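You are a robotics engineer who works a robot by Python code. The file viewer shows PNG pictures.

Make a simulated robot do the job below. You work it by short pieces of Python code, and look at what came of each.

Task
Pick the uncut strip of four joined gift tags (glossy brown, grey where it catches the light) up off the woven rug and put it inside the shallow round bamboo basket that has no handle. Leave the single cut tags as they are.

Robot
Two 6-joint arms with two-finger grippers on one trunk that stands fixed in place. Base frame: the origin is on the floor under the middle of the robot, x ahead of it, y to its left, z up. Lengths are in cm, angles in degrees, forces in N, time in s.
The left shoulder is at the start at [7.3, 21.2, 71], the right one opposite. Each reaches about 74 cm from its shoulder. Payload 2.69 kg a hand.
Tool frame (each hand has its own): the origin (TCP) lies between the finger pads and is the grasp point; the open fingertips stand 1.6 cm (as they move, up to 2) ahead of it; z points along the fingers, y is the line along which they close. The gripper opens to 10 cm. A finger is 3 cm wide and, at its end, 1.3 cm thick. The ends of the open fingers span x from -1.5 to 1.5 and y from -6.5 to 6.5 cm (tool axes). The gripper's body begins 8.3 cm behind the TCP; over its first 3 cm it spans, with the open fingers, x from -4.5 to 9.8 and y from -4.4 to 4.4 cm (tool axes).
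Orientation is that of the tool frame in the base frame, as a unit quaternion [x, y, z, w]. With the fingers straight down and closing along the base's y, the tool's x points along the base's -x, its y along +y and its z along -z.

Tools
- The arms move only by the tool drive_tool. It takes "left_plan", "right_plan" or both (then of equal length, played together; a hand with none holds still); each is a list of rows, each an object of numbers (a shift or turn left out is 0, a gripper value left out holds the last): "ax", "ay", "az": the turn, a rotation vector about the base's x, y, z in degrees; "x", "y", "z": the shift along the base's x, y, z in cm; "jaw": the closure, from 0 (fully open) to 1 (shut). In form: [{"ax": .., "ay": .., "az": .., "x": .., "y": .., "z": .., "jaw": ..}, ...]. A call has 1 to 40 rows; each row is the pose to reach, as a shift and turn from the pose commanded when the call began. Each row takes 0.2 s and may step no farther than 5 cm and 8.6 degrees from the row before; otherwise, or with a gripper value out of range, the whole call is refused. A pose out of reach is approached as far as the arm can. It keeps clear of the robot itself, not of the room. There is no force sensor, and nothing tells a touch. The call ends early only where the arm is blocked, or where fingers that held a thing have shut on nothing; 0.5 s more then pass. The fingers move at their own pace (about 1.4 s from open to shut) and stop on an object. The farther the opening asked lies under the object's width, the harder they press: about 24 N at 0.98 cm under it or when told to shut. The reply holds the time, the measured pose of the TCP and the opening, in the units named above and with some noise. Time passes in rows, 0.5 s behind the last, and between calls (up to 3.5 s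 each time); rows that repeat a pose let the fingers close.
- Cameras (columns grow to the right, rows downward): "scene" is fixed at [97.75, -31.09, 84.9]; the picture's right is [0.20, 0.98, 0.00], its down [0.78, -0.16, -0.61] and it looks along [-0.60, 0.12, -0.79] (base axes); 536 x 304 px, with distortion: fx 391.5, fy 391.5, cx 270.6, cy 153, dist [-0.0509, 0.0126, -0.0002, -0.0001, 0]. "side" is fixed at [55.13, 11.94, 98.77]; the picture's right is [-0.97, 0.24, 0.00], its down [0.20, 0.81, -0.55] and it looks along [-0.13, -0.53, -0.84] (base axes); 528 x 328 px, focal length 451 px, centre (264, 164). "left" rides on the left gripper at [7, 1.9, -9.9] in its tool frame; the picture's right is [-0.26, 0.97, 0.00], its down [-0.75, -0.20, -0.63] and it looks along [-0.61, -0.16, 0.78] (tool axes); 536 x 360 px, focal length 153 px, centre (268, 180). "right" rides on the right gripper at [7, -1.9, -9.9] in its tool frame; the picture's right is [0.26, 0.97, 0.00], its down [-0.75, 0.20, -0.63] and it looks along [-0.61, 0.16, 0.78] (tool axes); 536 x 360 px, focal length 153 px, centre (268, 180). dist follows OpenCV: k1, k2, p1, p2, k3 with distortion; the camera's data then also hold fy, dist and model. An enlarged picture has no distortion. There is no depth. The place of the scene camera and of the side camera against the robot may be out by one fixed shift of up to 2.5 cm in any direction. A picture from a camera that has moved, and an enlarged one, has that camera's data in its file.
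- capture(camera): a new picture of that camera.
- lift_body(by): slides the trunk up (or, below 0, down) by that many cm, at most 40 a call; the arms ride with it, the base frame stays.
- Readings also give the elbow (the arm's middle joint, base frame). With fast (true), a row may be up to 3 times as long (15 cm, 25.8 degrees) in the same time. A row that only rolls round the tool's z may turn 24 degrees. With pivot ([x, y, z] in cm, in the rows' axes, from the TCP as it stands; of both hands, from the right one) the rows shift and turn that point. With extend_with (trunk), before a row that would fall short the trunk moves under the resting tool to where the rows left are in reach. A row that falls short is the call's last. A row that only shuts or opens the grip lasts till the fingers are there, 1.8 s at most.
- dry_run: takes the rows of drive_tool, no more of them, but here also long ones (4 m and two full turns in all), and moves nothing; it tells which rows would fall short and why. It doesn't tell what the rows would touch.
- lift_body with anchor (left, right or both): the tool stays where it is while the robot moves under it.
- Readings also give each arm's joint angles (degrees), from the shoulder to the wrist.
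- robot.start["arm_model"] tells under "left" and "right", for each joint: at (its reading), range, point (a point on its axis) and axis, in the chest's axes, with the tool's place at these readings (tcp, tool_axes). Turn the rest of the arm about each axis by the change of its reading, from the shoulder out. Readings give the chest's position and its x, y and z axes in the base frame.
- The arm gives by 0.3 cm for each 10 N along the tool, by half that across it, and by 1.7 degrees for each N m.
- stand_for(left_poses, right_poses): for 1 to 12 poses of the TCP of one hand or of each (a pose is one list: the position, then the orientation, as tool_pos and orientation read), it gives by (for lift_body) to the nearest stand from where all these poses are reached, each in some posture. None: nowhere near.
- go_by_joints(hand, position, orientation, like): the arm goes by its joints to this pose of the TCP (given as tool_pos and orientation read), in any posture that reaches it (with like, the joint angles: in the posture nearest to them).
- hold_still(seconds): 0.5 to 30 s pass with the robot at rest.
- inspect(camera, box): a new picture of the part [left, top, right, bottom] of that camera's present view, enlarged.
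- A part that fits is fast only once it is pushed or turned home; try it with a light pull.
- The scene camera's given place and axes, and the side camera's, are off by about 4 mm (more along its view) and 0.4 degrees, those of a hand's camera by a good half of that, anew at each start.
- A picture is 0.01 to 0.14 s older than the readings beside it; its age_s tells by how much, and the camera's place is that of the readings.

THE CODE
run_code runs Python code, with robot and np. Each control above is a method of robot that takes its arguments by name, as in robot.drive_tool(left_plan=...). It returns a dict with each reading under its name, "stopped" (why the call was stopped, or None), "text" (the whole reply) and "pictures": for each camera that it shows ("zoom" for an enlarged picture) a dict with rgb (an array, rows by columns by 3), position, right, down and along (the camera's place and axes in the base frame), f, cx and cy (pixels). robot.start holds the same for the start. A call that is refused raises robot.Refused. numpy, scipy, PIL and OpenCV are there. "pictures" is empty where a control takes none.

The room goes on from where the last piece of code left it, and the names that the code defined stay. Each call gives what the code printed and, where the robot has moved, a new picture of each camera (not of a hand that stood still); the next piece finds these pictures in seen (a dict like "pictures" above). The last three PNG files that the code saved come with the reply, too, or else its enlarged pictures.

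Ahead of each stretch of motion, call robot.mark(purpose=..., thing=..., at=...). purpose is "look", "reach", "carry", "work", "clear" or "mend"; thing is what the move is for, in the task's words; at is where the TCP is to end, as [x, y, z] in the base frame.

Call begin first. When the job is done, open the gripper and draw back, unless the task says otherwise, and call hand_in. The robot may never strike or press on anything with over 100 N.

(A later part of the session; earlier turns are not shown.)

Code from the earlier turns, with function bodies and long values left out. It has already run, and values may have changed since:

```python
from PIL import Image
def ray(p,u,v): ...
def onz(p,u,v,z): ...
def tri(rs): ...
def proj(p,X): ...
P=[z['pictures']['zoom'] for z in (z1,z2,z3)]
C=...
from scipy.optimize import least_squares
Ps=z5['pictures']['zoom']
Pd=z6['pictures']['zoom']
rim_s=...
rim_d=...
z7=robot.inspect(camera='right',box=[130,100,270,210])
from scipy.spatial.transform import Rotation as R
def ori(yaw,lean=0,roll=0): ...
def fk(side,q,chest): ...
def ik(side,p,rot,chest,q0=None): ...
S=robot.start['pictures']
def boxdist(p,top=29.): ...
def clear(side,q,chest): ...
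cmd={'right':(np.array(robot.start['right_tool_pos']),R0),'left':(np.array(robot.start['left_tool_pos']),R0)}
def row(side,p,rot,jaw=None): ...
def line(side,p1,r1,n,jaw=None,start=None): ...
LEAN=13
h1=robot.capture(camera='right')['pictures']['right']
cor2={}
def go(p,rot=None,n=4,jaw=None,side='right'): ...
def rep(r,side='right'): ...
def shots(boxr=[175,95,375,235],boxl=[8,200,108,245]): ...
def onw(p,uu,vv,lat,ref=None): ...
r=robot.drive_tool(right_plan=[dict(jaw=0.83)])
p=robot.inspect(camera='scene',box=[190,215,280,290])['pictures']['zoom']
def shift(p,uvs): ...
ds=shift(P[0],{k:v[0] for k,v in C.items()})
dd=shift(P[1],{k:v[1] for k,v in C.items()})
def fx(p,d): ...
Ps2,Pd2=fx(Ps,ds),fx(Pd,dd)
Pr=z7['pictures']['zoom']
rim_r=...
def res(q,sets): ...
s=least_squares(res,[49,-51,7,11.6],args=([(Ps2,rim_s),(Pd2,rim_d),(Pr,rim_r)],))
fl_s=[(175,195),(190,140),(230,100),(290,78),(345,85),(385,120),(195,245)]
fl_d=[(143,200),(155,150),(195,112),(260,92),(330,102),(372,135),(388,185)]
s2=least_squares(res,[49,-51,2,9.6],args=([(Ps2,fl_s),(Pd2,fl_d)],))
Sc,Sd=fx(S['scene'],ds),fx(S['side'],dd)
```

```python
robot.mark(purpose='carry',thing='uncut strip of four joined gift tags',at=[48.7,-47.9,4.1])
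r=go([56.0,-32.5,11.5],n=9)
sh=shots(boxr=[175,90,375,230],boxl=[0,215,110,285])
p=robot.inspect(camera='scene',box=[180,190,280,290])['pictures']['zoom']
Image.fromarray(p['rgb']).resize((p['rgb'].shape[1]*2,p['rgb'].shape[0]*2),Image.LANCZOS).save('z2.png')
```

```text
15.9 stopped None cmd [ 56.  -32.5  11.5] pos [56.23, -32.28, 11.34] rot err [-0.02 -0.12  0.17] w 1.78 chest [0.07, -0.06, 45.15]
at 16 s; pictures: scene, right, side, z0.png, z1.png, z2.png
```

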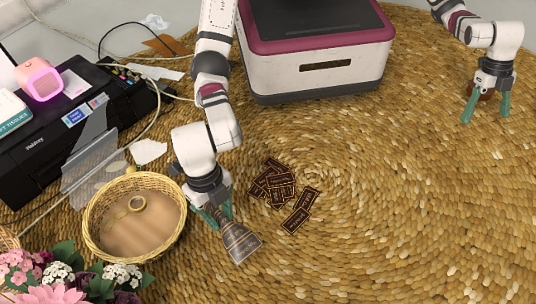

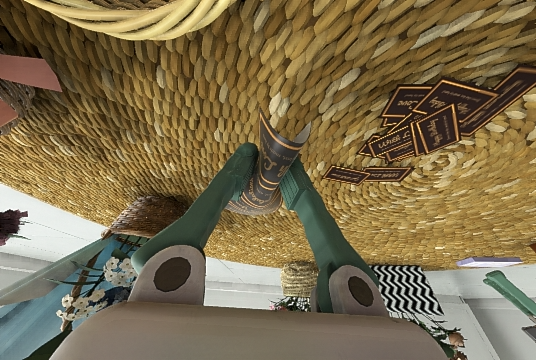

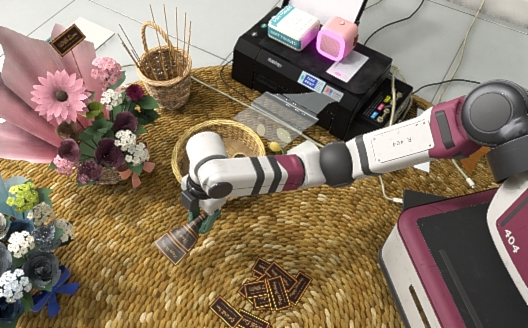

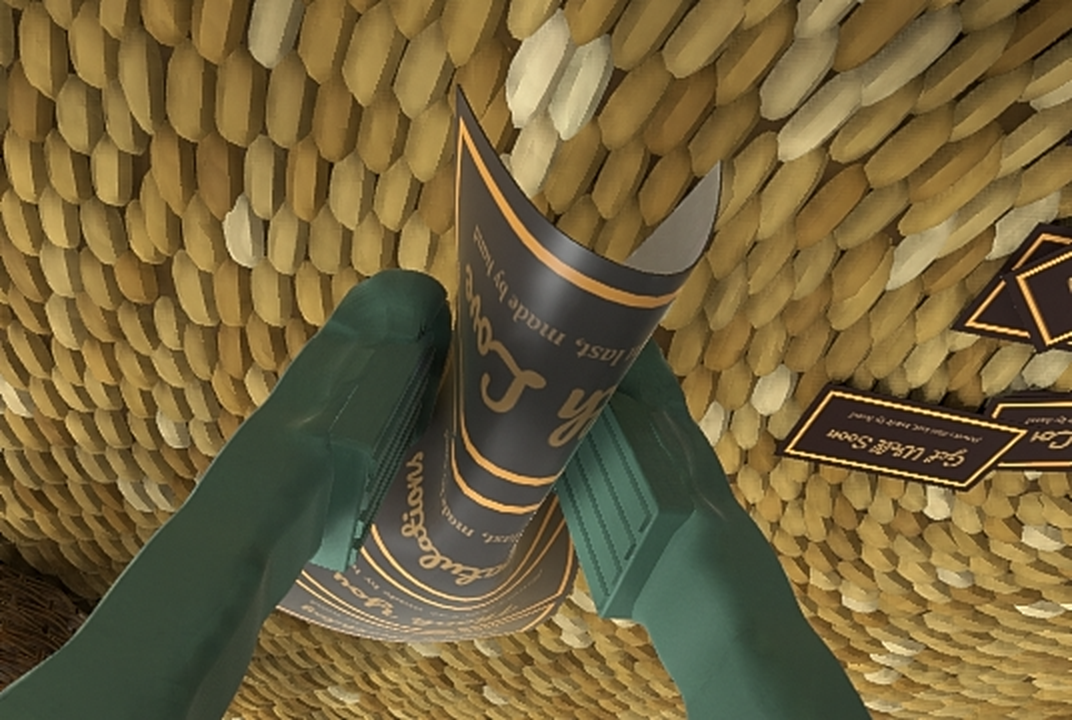

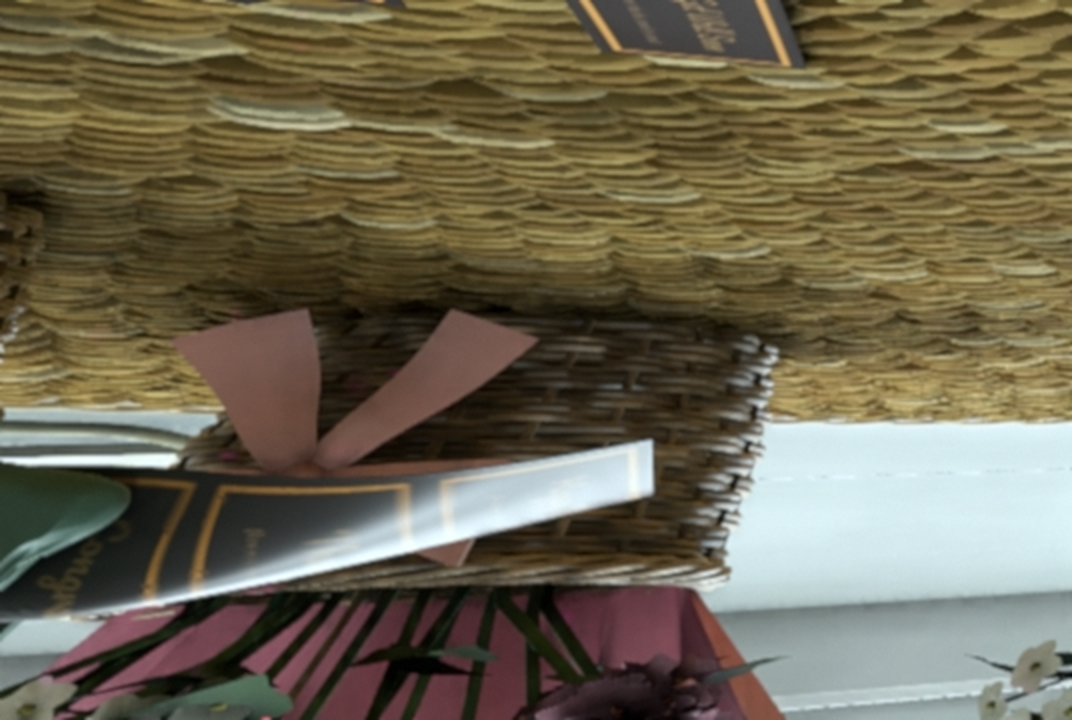

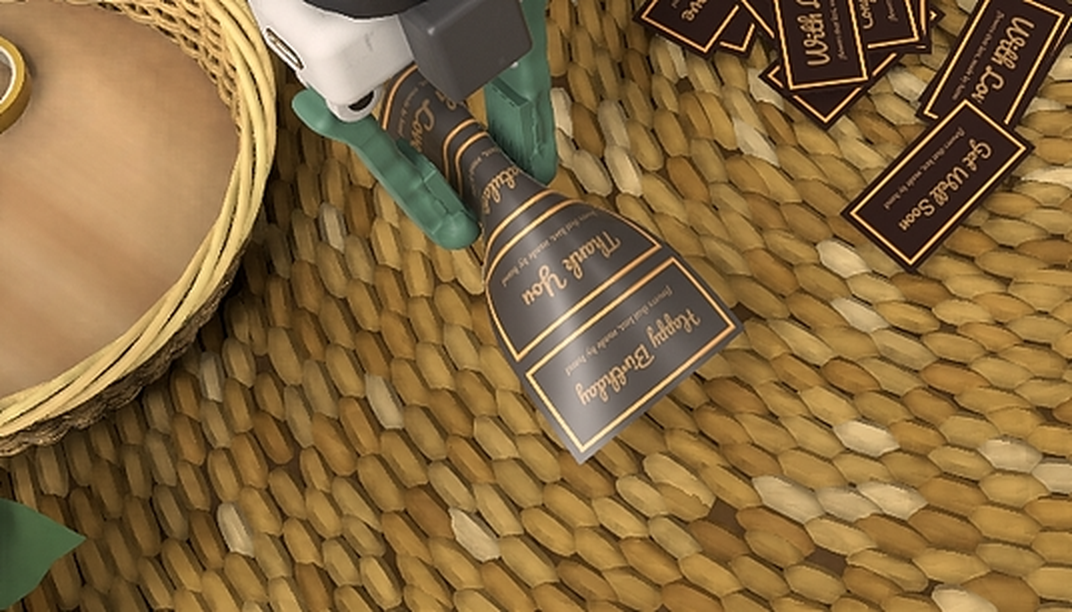

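```python
Y2=-65;u2=np.array([np.cos(np.radians(Y2)),np.sin(np.radians(Y2)),0]);w2=np.array([-u2[1],u2[0],0])
tgt=np.array([48.7,-51.4,0])+1.45*w2-2.9*u2;tgt[2]=4.1
ss=lambda t:(lambda k:k*k*(3-2*k))(np.clip(t,0,1))
p0=cmd['right'][0];rows=[];N=29;q=r['right_joint angles']
for i in range(1,N+1):
    yw=31+(Y2-31)*ss(i/21)
    p=np.array([p0[0]+(tgt[0]-p0[0])*ss(i/15),p0[1]+(tgt[1]-p0[1])*ss(i/21),p0[2]+1.5*ss(i/6)+(tgt[2]-p0[2]-1.5)*ss((i-18)/11)])
    rows.append(row('right',p,ori(yw,LEAN)))
    q,e=ik('right',p,ori(yw,LEAN),np.array(r['chest position']),q)
    far=p+10.3*np.array([np.cos(np.radians(yw)),np.sin(np.radians(yw)),0])-[0,0,3]
    if i%2:print(i,p,far,round(e,2),clear('right',q,np.array(r['chest position'])))
print(robot.dry_run(right_plan=rows)['text'])
```

```text
1 [ 55.91 -32.6   11.61] [ 64.79 -27.4    8.61] 0.0 (np.float64(6.775363681614678), array([ 28.34, -29.86,  25.9 ]))
3 [ 55.25 -33.37  12.25] [ 64.53 -28.9    9.25] 0.0 (np.float64(7.065544835665338), array([ 27.69, -30.54,  25.55]))
5 [ 54.13 -34.74  12.89] [ 63.97 -31.68   9.89] 0.0 (np.float64(7.5312894867539315), array([ 26.6 , -31.6 ,  25.04]))
7 [ 52.75 -36.56  13.  ] [ 63.   -35.46  10.  ] 0.0 (np.float64(7.958796550769454), array([ 25.25, -32.77,  24.49]))
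9 [ 51.33 -38.66  13.  ] [ 61.55 -39.88  10.  ] 0.0 (np.float64(8.452970823257912), array([ 23.95, -33.96,  24.15]))
11 [ 50.05 -40.89  13.  ] [ 59.71 -44.48  10.  ] 0.0 (np.float64(8.922045211916009), array([ 22.98, -35.06,  24.14]))
13 [ 49.14 -43.07  13.  ] [ 57.7  -48.81  10.  ] 0.0 (np.float64(9.36616114653606), array([ 22.54, -35.94,  24.44]))
15 [ 48.79 -45.05  13.  ] [ 55.95 -52.46  10.  ] 0.0 (np.float64(9.75131391144691), array([ 22.79, -36.47,  25.02]))
17 [ 48.79 -46.67  13.  ] [ 54.57 -55.2   10.  ] 0.0 (np.float64(10.056677212675561), array([ 23.43, -36.71,  25.71]))
19 [ 48.79 -47.76  12.79] [ 53.54 -56.9    9.79] 0.0 (np.float64(10.231074409230125), array([ 23.93, -36.77,  26.18]))
21 [ 48.79 -48.16  11.38] [ 53.14 -57.49   8.38] 0.0 (np.float64(10.02374743842526), array([ 24.06, -36.4 ,  25.98]))
23 [ 48.79 -48.16   9.16] [ 53.14 -57.49   6.16] 0.0 (np.float64(9.593991830527953), array([ 24.02, -35.74,  25.43]))
25 [ 48.79 -48.16   6.77] [ 53.14 -57.49   3.77] 0.0 (np.float64(9.174910674519243), array([ 24.15, -35.01,  25.  ]))
27 [ 48.79 -48.16   4.88] [ 53.14 -57.49   1.88] 0.0 (np.float64(8.856110277608273), array([ 24.39, -34.41,  24.79]))
29 [ 48.79 -48.16   4.1 ] [ 53.14 -57.49   1.1 ] 0.0 (np.float64(8.719280359926369), array([ 24.54, -34.16,  24.75]))
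every row is in reach
at 16 s; pictures: scene, side
```

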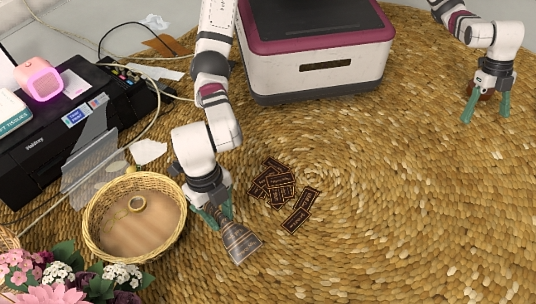

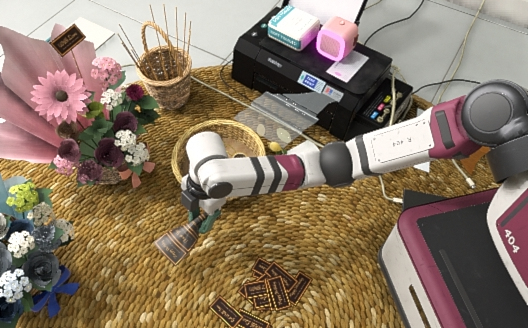

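```python
robot.mark(purpose='carry',thing='uncut strip of four joined gift tags',at=tgt.tolist())
r=robot.drive_tool(right_plan=rows);cmd['right']=(tgt.copy(),ori(Y2,LEAN));rep(r)
for i,(c,b) in enumerate((('scene',[70,160,210,275]),('side',[155,110,285,210]),('right',[130,40,420,250]))):
    p=robot.inspect(camera=c,box=b)['pictures']['zoom']
    Image.fromarray(p['rgb']).resize((p['rgb'].shape[1]*2,p['rgb'].shape[0]*2),Image.LANCZOS).save(f'z{i}.png')
```

```text
22.0 stopped None cmd [ 48.79 -48.16   4.1 ] pos [48.84, -48.02, 4.0] rot err [-0.05 -0.04 -0.01] w 1.78 chest [0.07, -0.06, 45.15]
at 22 s; pictures: scene, right, side, z0.png, z1.png, z2.png
```

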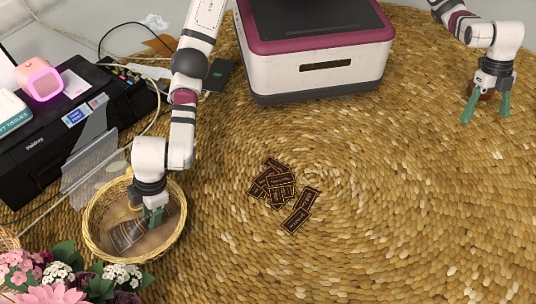

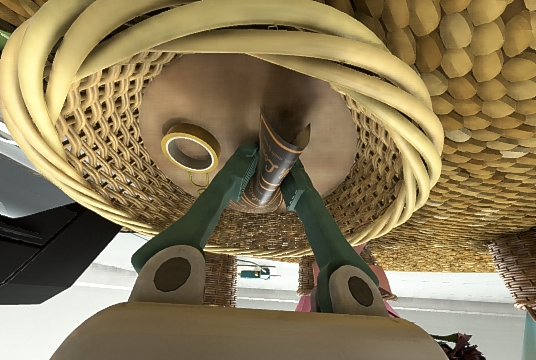

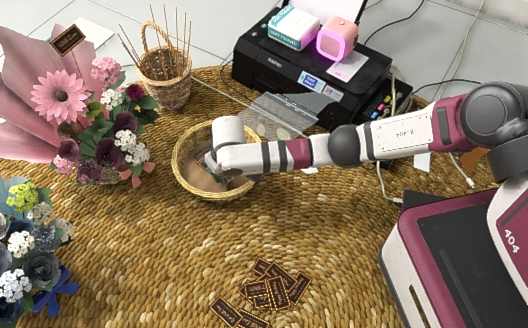

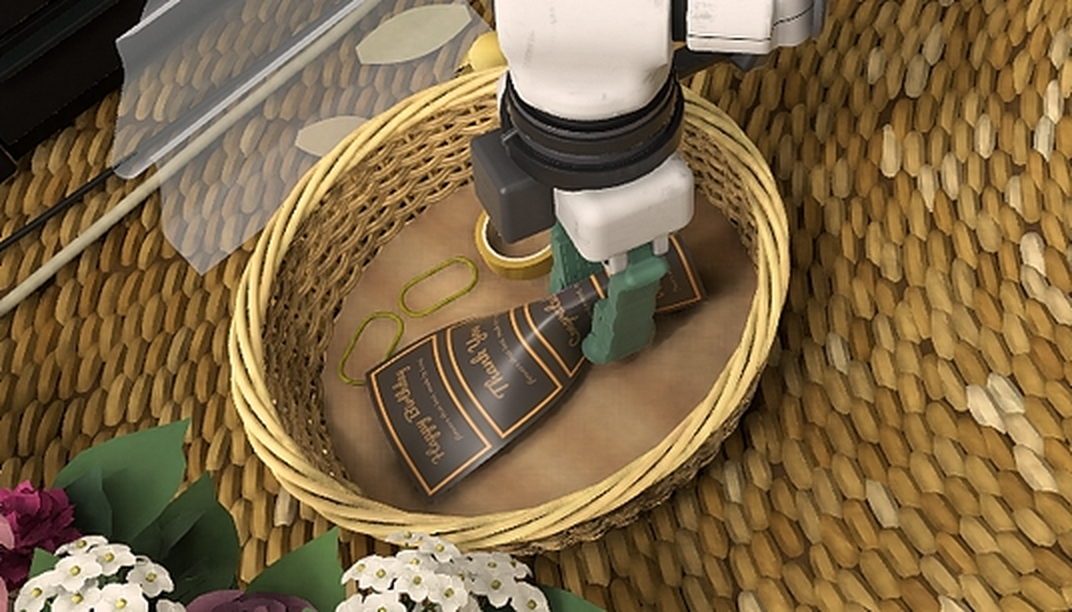

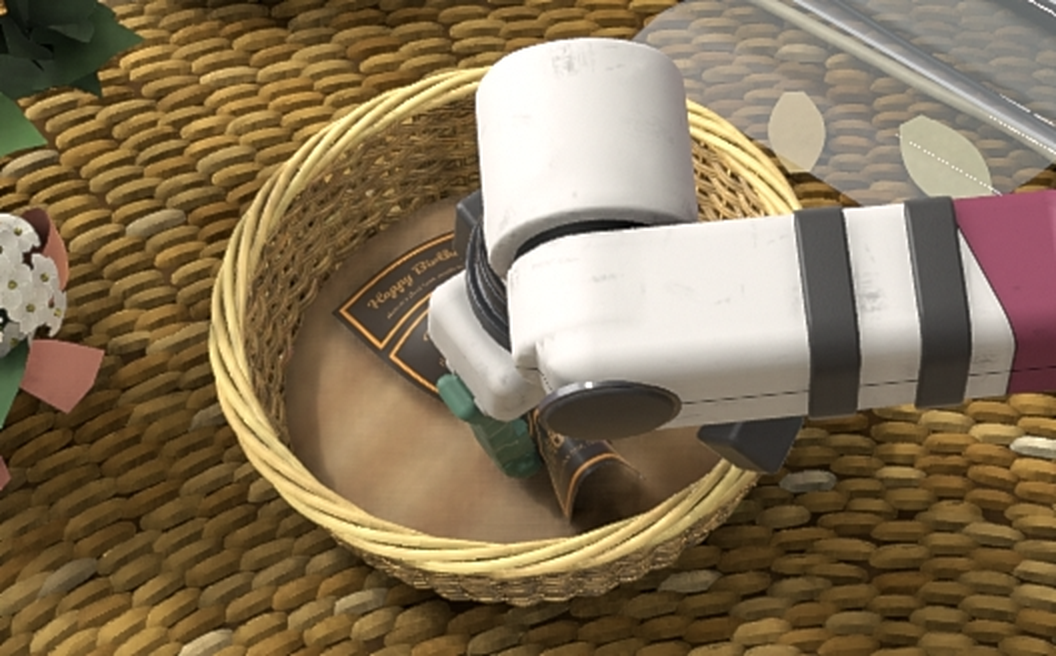

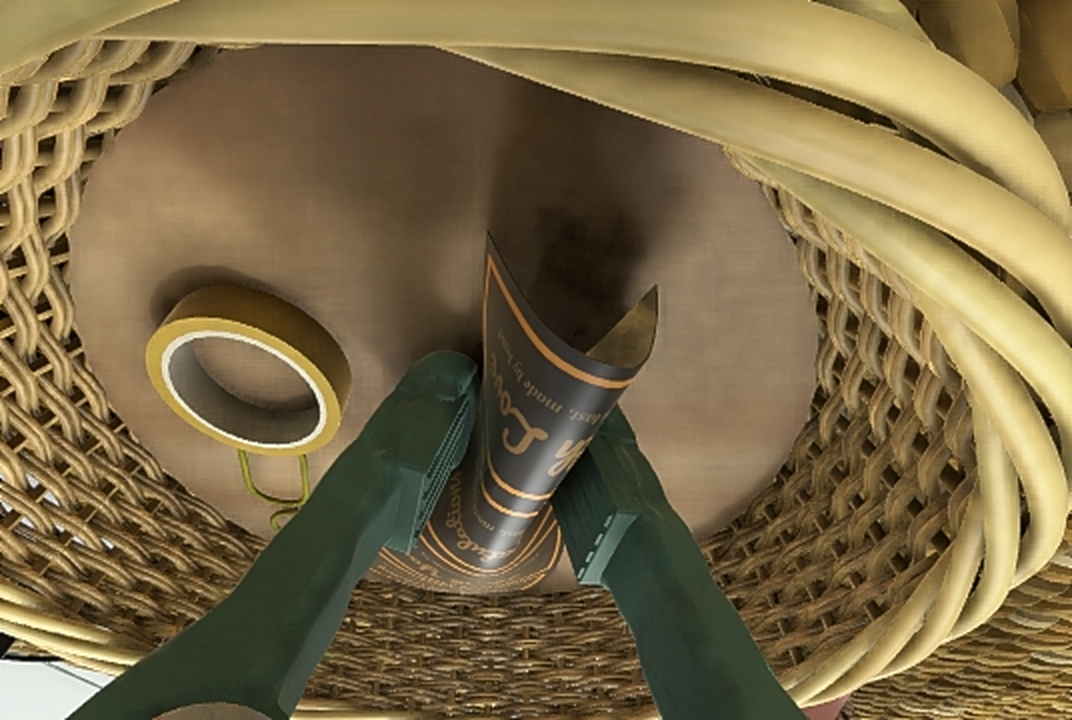

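```python
end=tgt-5.0*u2+np.array([0,0,14.0])
rot=ori(Y2,LEAN)
rows=[row('right',tgt+[0,0,0.02*i],rot,j) for i,j in enumerate((0.76,0.68,0.60,0.52,0.45),1)]
N=10
for i in range(1,N+1):
    p=tgt+np.array([0,0,0.1+13.9*ss(i/N)])-5.0*u2*ss((i-3)/7)
    rows.append(row('right',p,rot,[0.42,0.38,0.3,0.2,0.1,0,0,0,0,0][i-1]))
t=robot.dry_run(right_plan=rows)['text'];print(t)
if 'every row' in t:
    robot.mark(purpose='clear',thing='uncut strip of four joined gift tags',at=end.tolist())
    r=robot.drive_tool(right_plan=rows);cmd['right']=(end.copy(),rot);rep(r)
    for i,(c,b) in enumerate((('scene',[70,160,210,275]),('scene',[225,145,345,245]),('right',[170,0,380,190]))):
        p=robot.inspect(camera=c,box=b)['pictures']['zoom']
        Image.fromarray(p['rgb']).resize((p['rgb'].shape[1]*2,p['rgb'].shape[0]*2),Image.LANCZOS).save(f'z{i}.png')
```

```text
right hand would fall short: row 14, 15 (row 14: joint 5 at its end (1 is at the shoulder); short by 0.9 cm and 0.0 degrees; another posture of the arm reaches the last pose; with extend_with the robot looks for a place from which the rows are in reach)
at 22 s; pictures: scene, side
```

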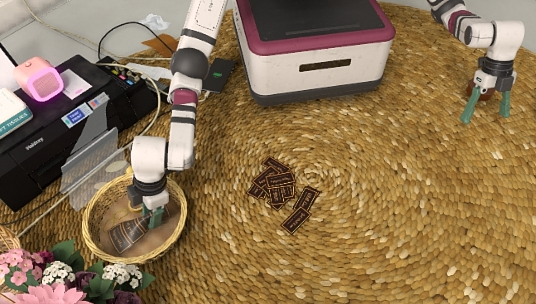

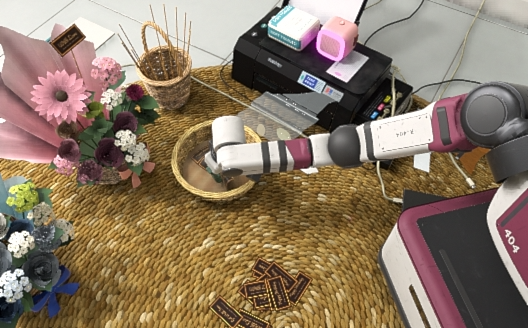

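```python
rows=rows[:5]
for i in range(1,N+1):
    p=tgt+np.array([0,0,0.1+13.9*ss(i/N)])-5.0*u2*ss((i-3)/7)
    ro=R.from_euler('y',-14*ss((i-3)/7),degrees=True)*rot
    rows.append(row('right',p,ro,[0.42,0.38,0.3,0.2,0.1,0,0,0,0,0][i-1]))
t=robot.dry_run(right_plan=rows)['text'];print(t)
if 'every row' in t:
    robot.mark(purpose='clear',thing='uncut strip of four joined gift tags',at=end.tolist())
    r=robot.drive_tool(right_plan=rows);cmd['right']=(end.copy(),ro);rep(r)
    for i,(c,b) in enumerate((('scene',[70,160,210,275]),('scene',[225,145,345,245]),('right',[130,0,340,190]))):
        p=robot.inspect(camera=c,box=b)['pictures']['zoom']
        Image.fromarray(p['rgb']).resize((p['rgb'].shape[1]*2,p['rgb'].shape[0]*2),Image.LANCZOS).save(f'z{i}.png')
```

```text
every row is in reach
26.4 stopped None cmd [ 46.68 -43.63  18.1 ] pos [46.62, -43.48, 17.81] rot err [-0.18  0.52  0.  ] w 10.0 chest [0.06, -0.06, 45.15]
at 26 s; pictures: scene, right, side, z0.png, z1.png, z2.png
```

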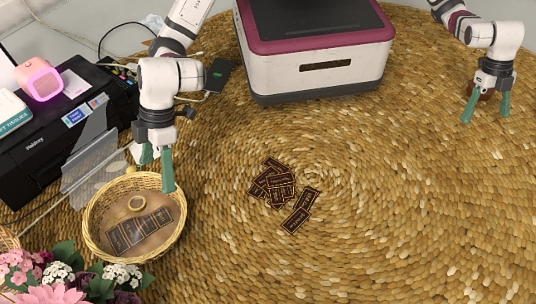

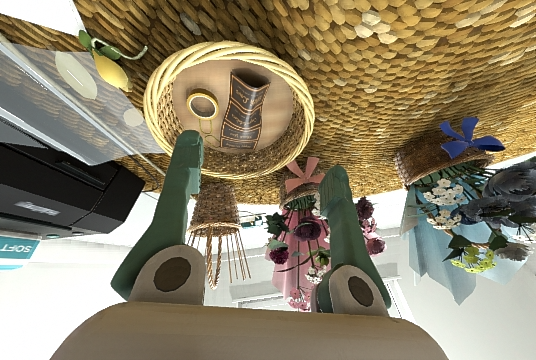

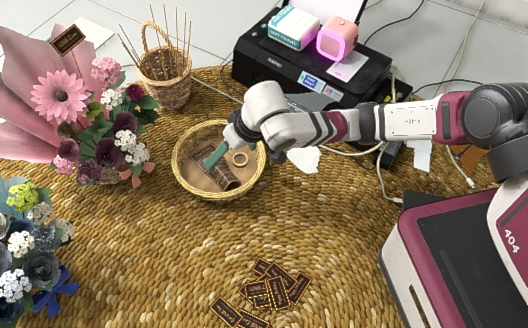

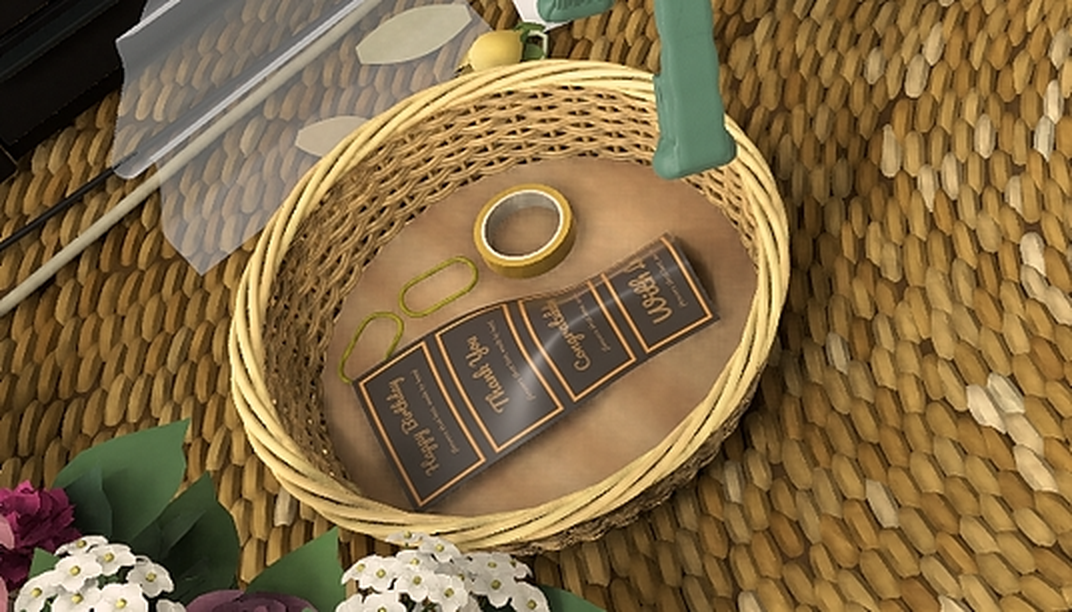

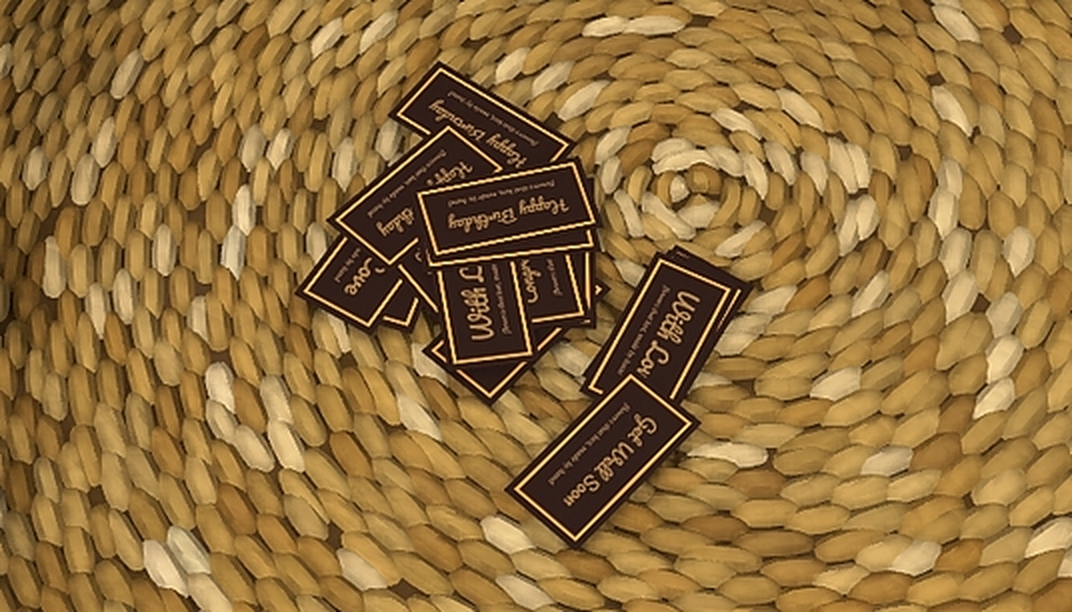

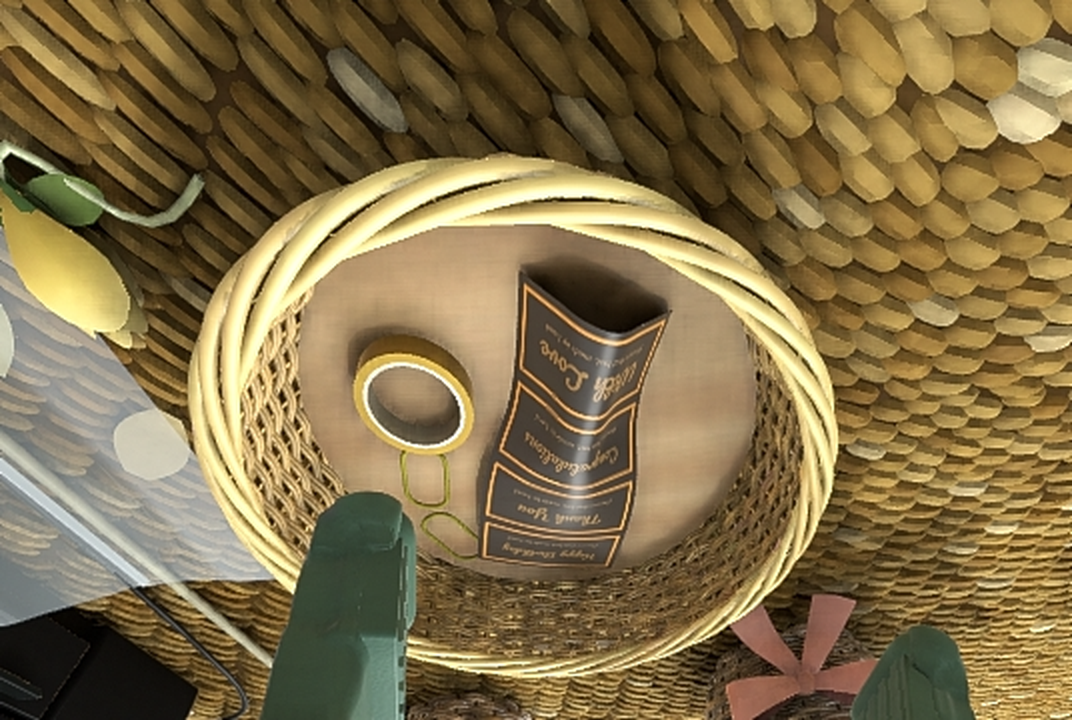

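Request:
hand_in()

```text
Handed in.
```

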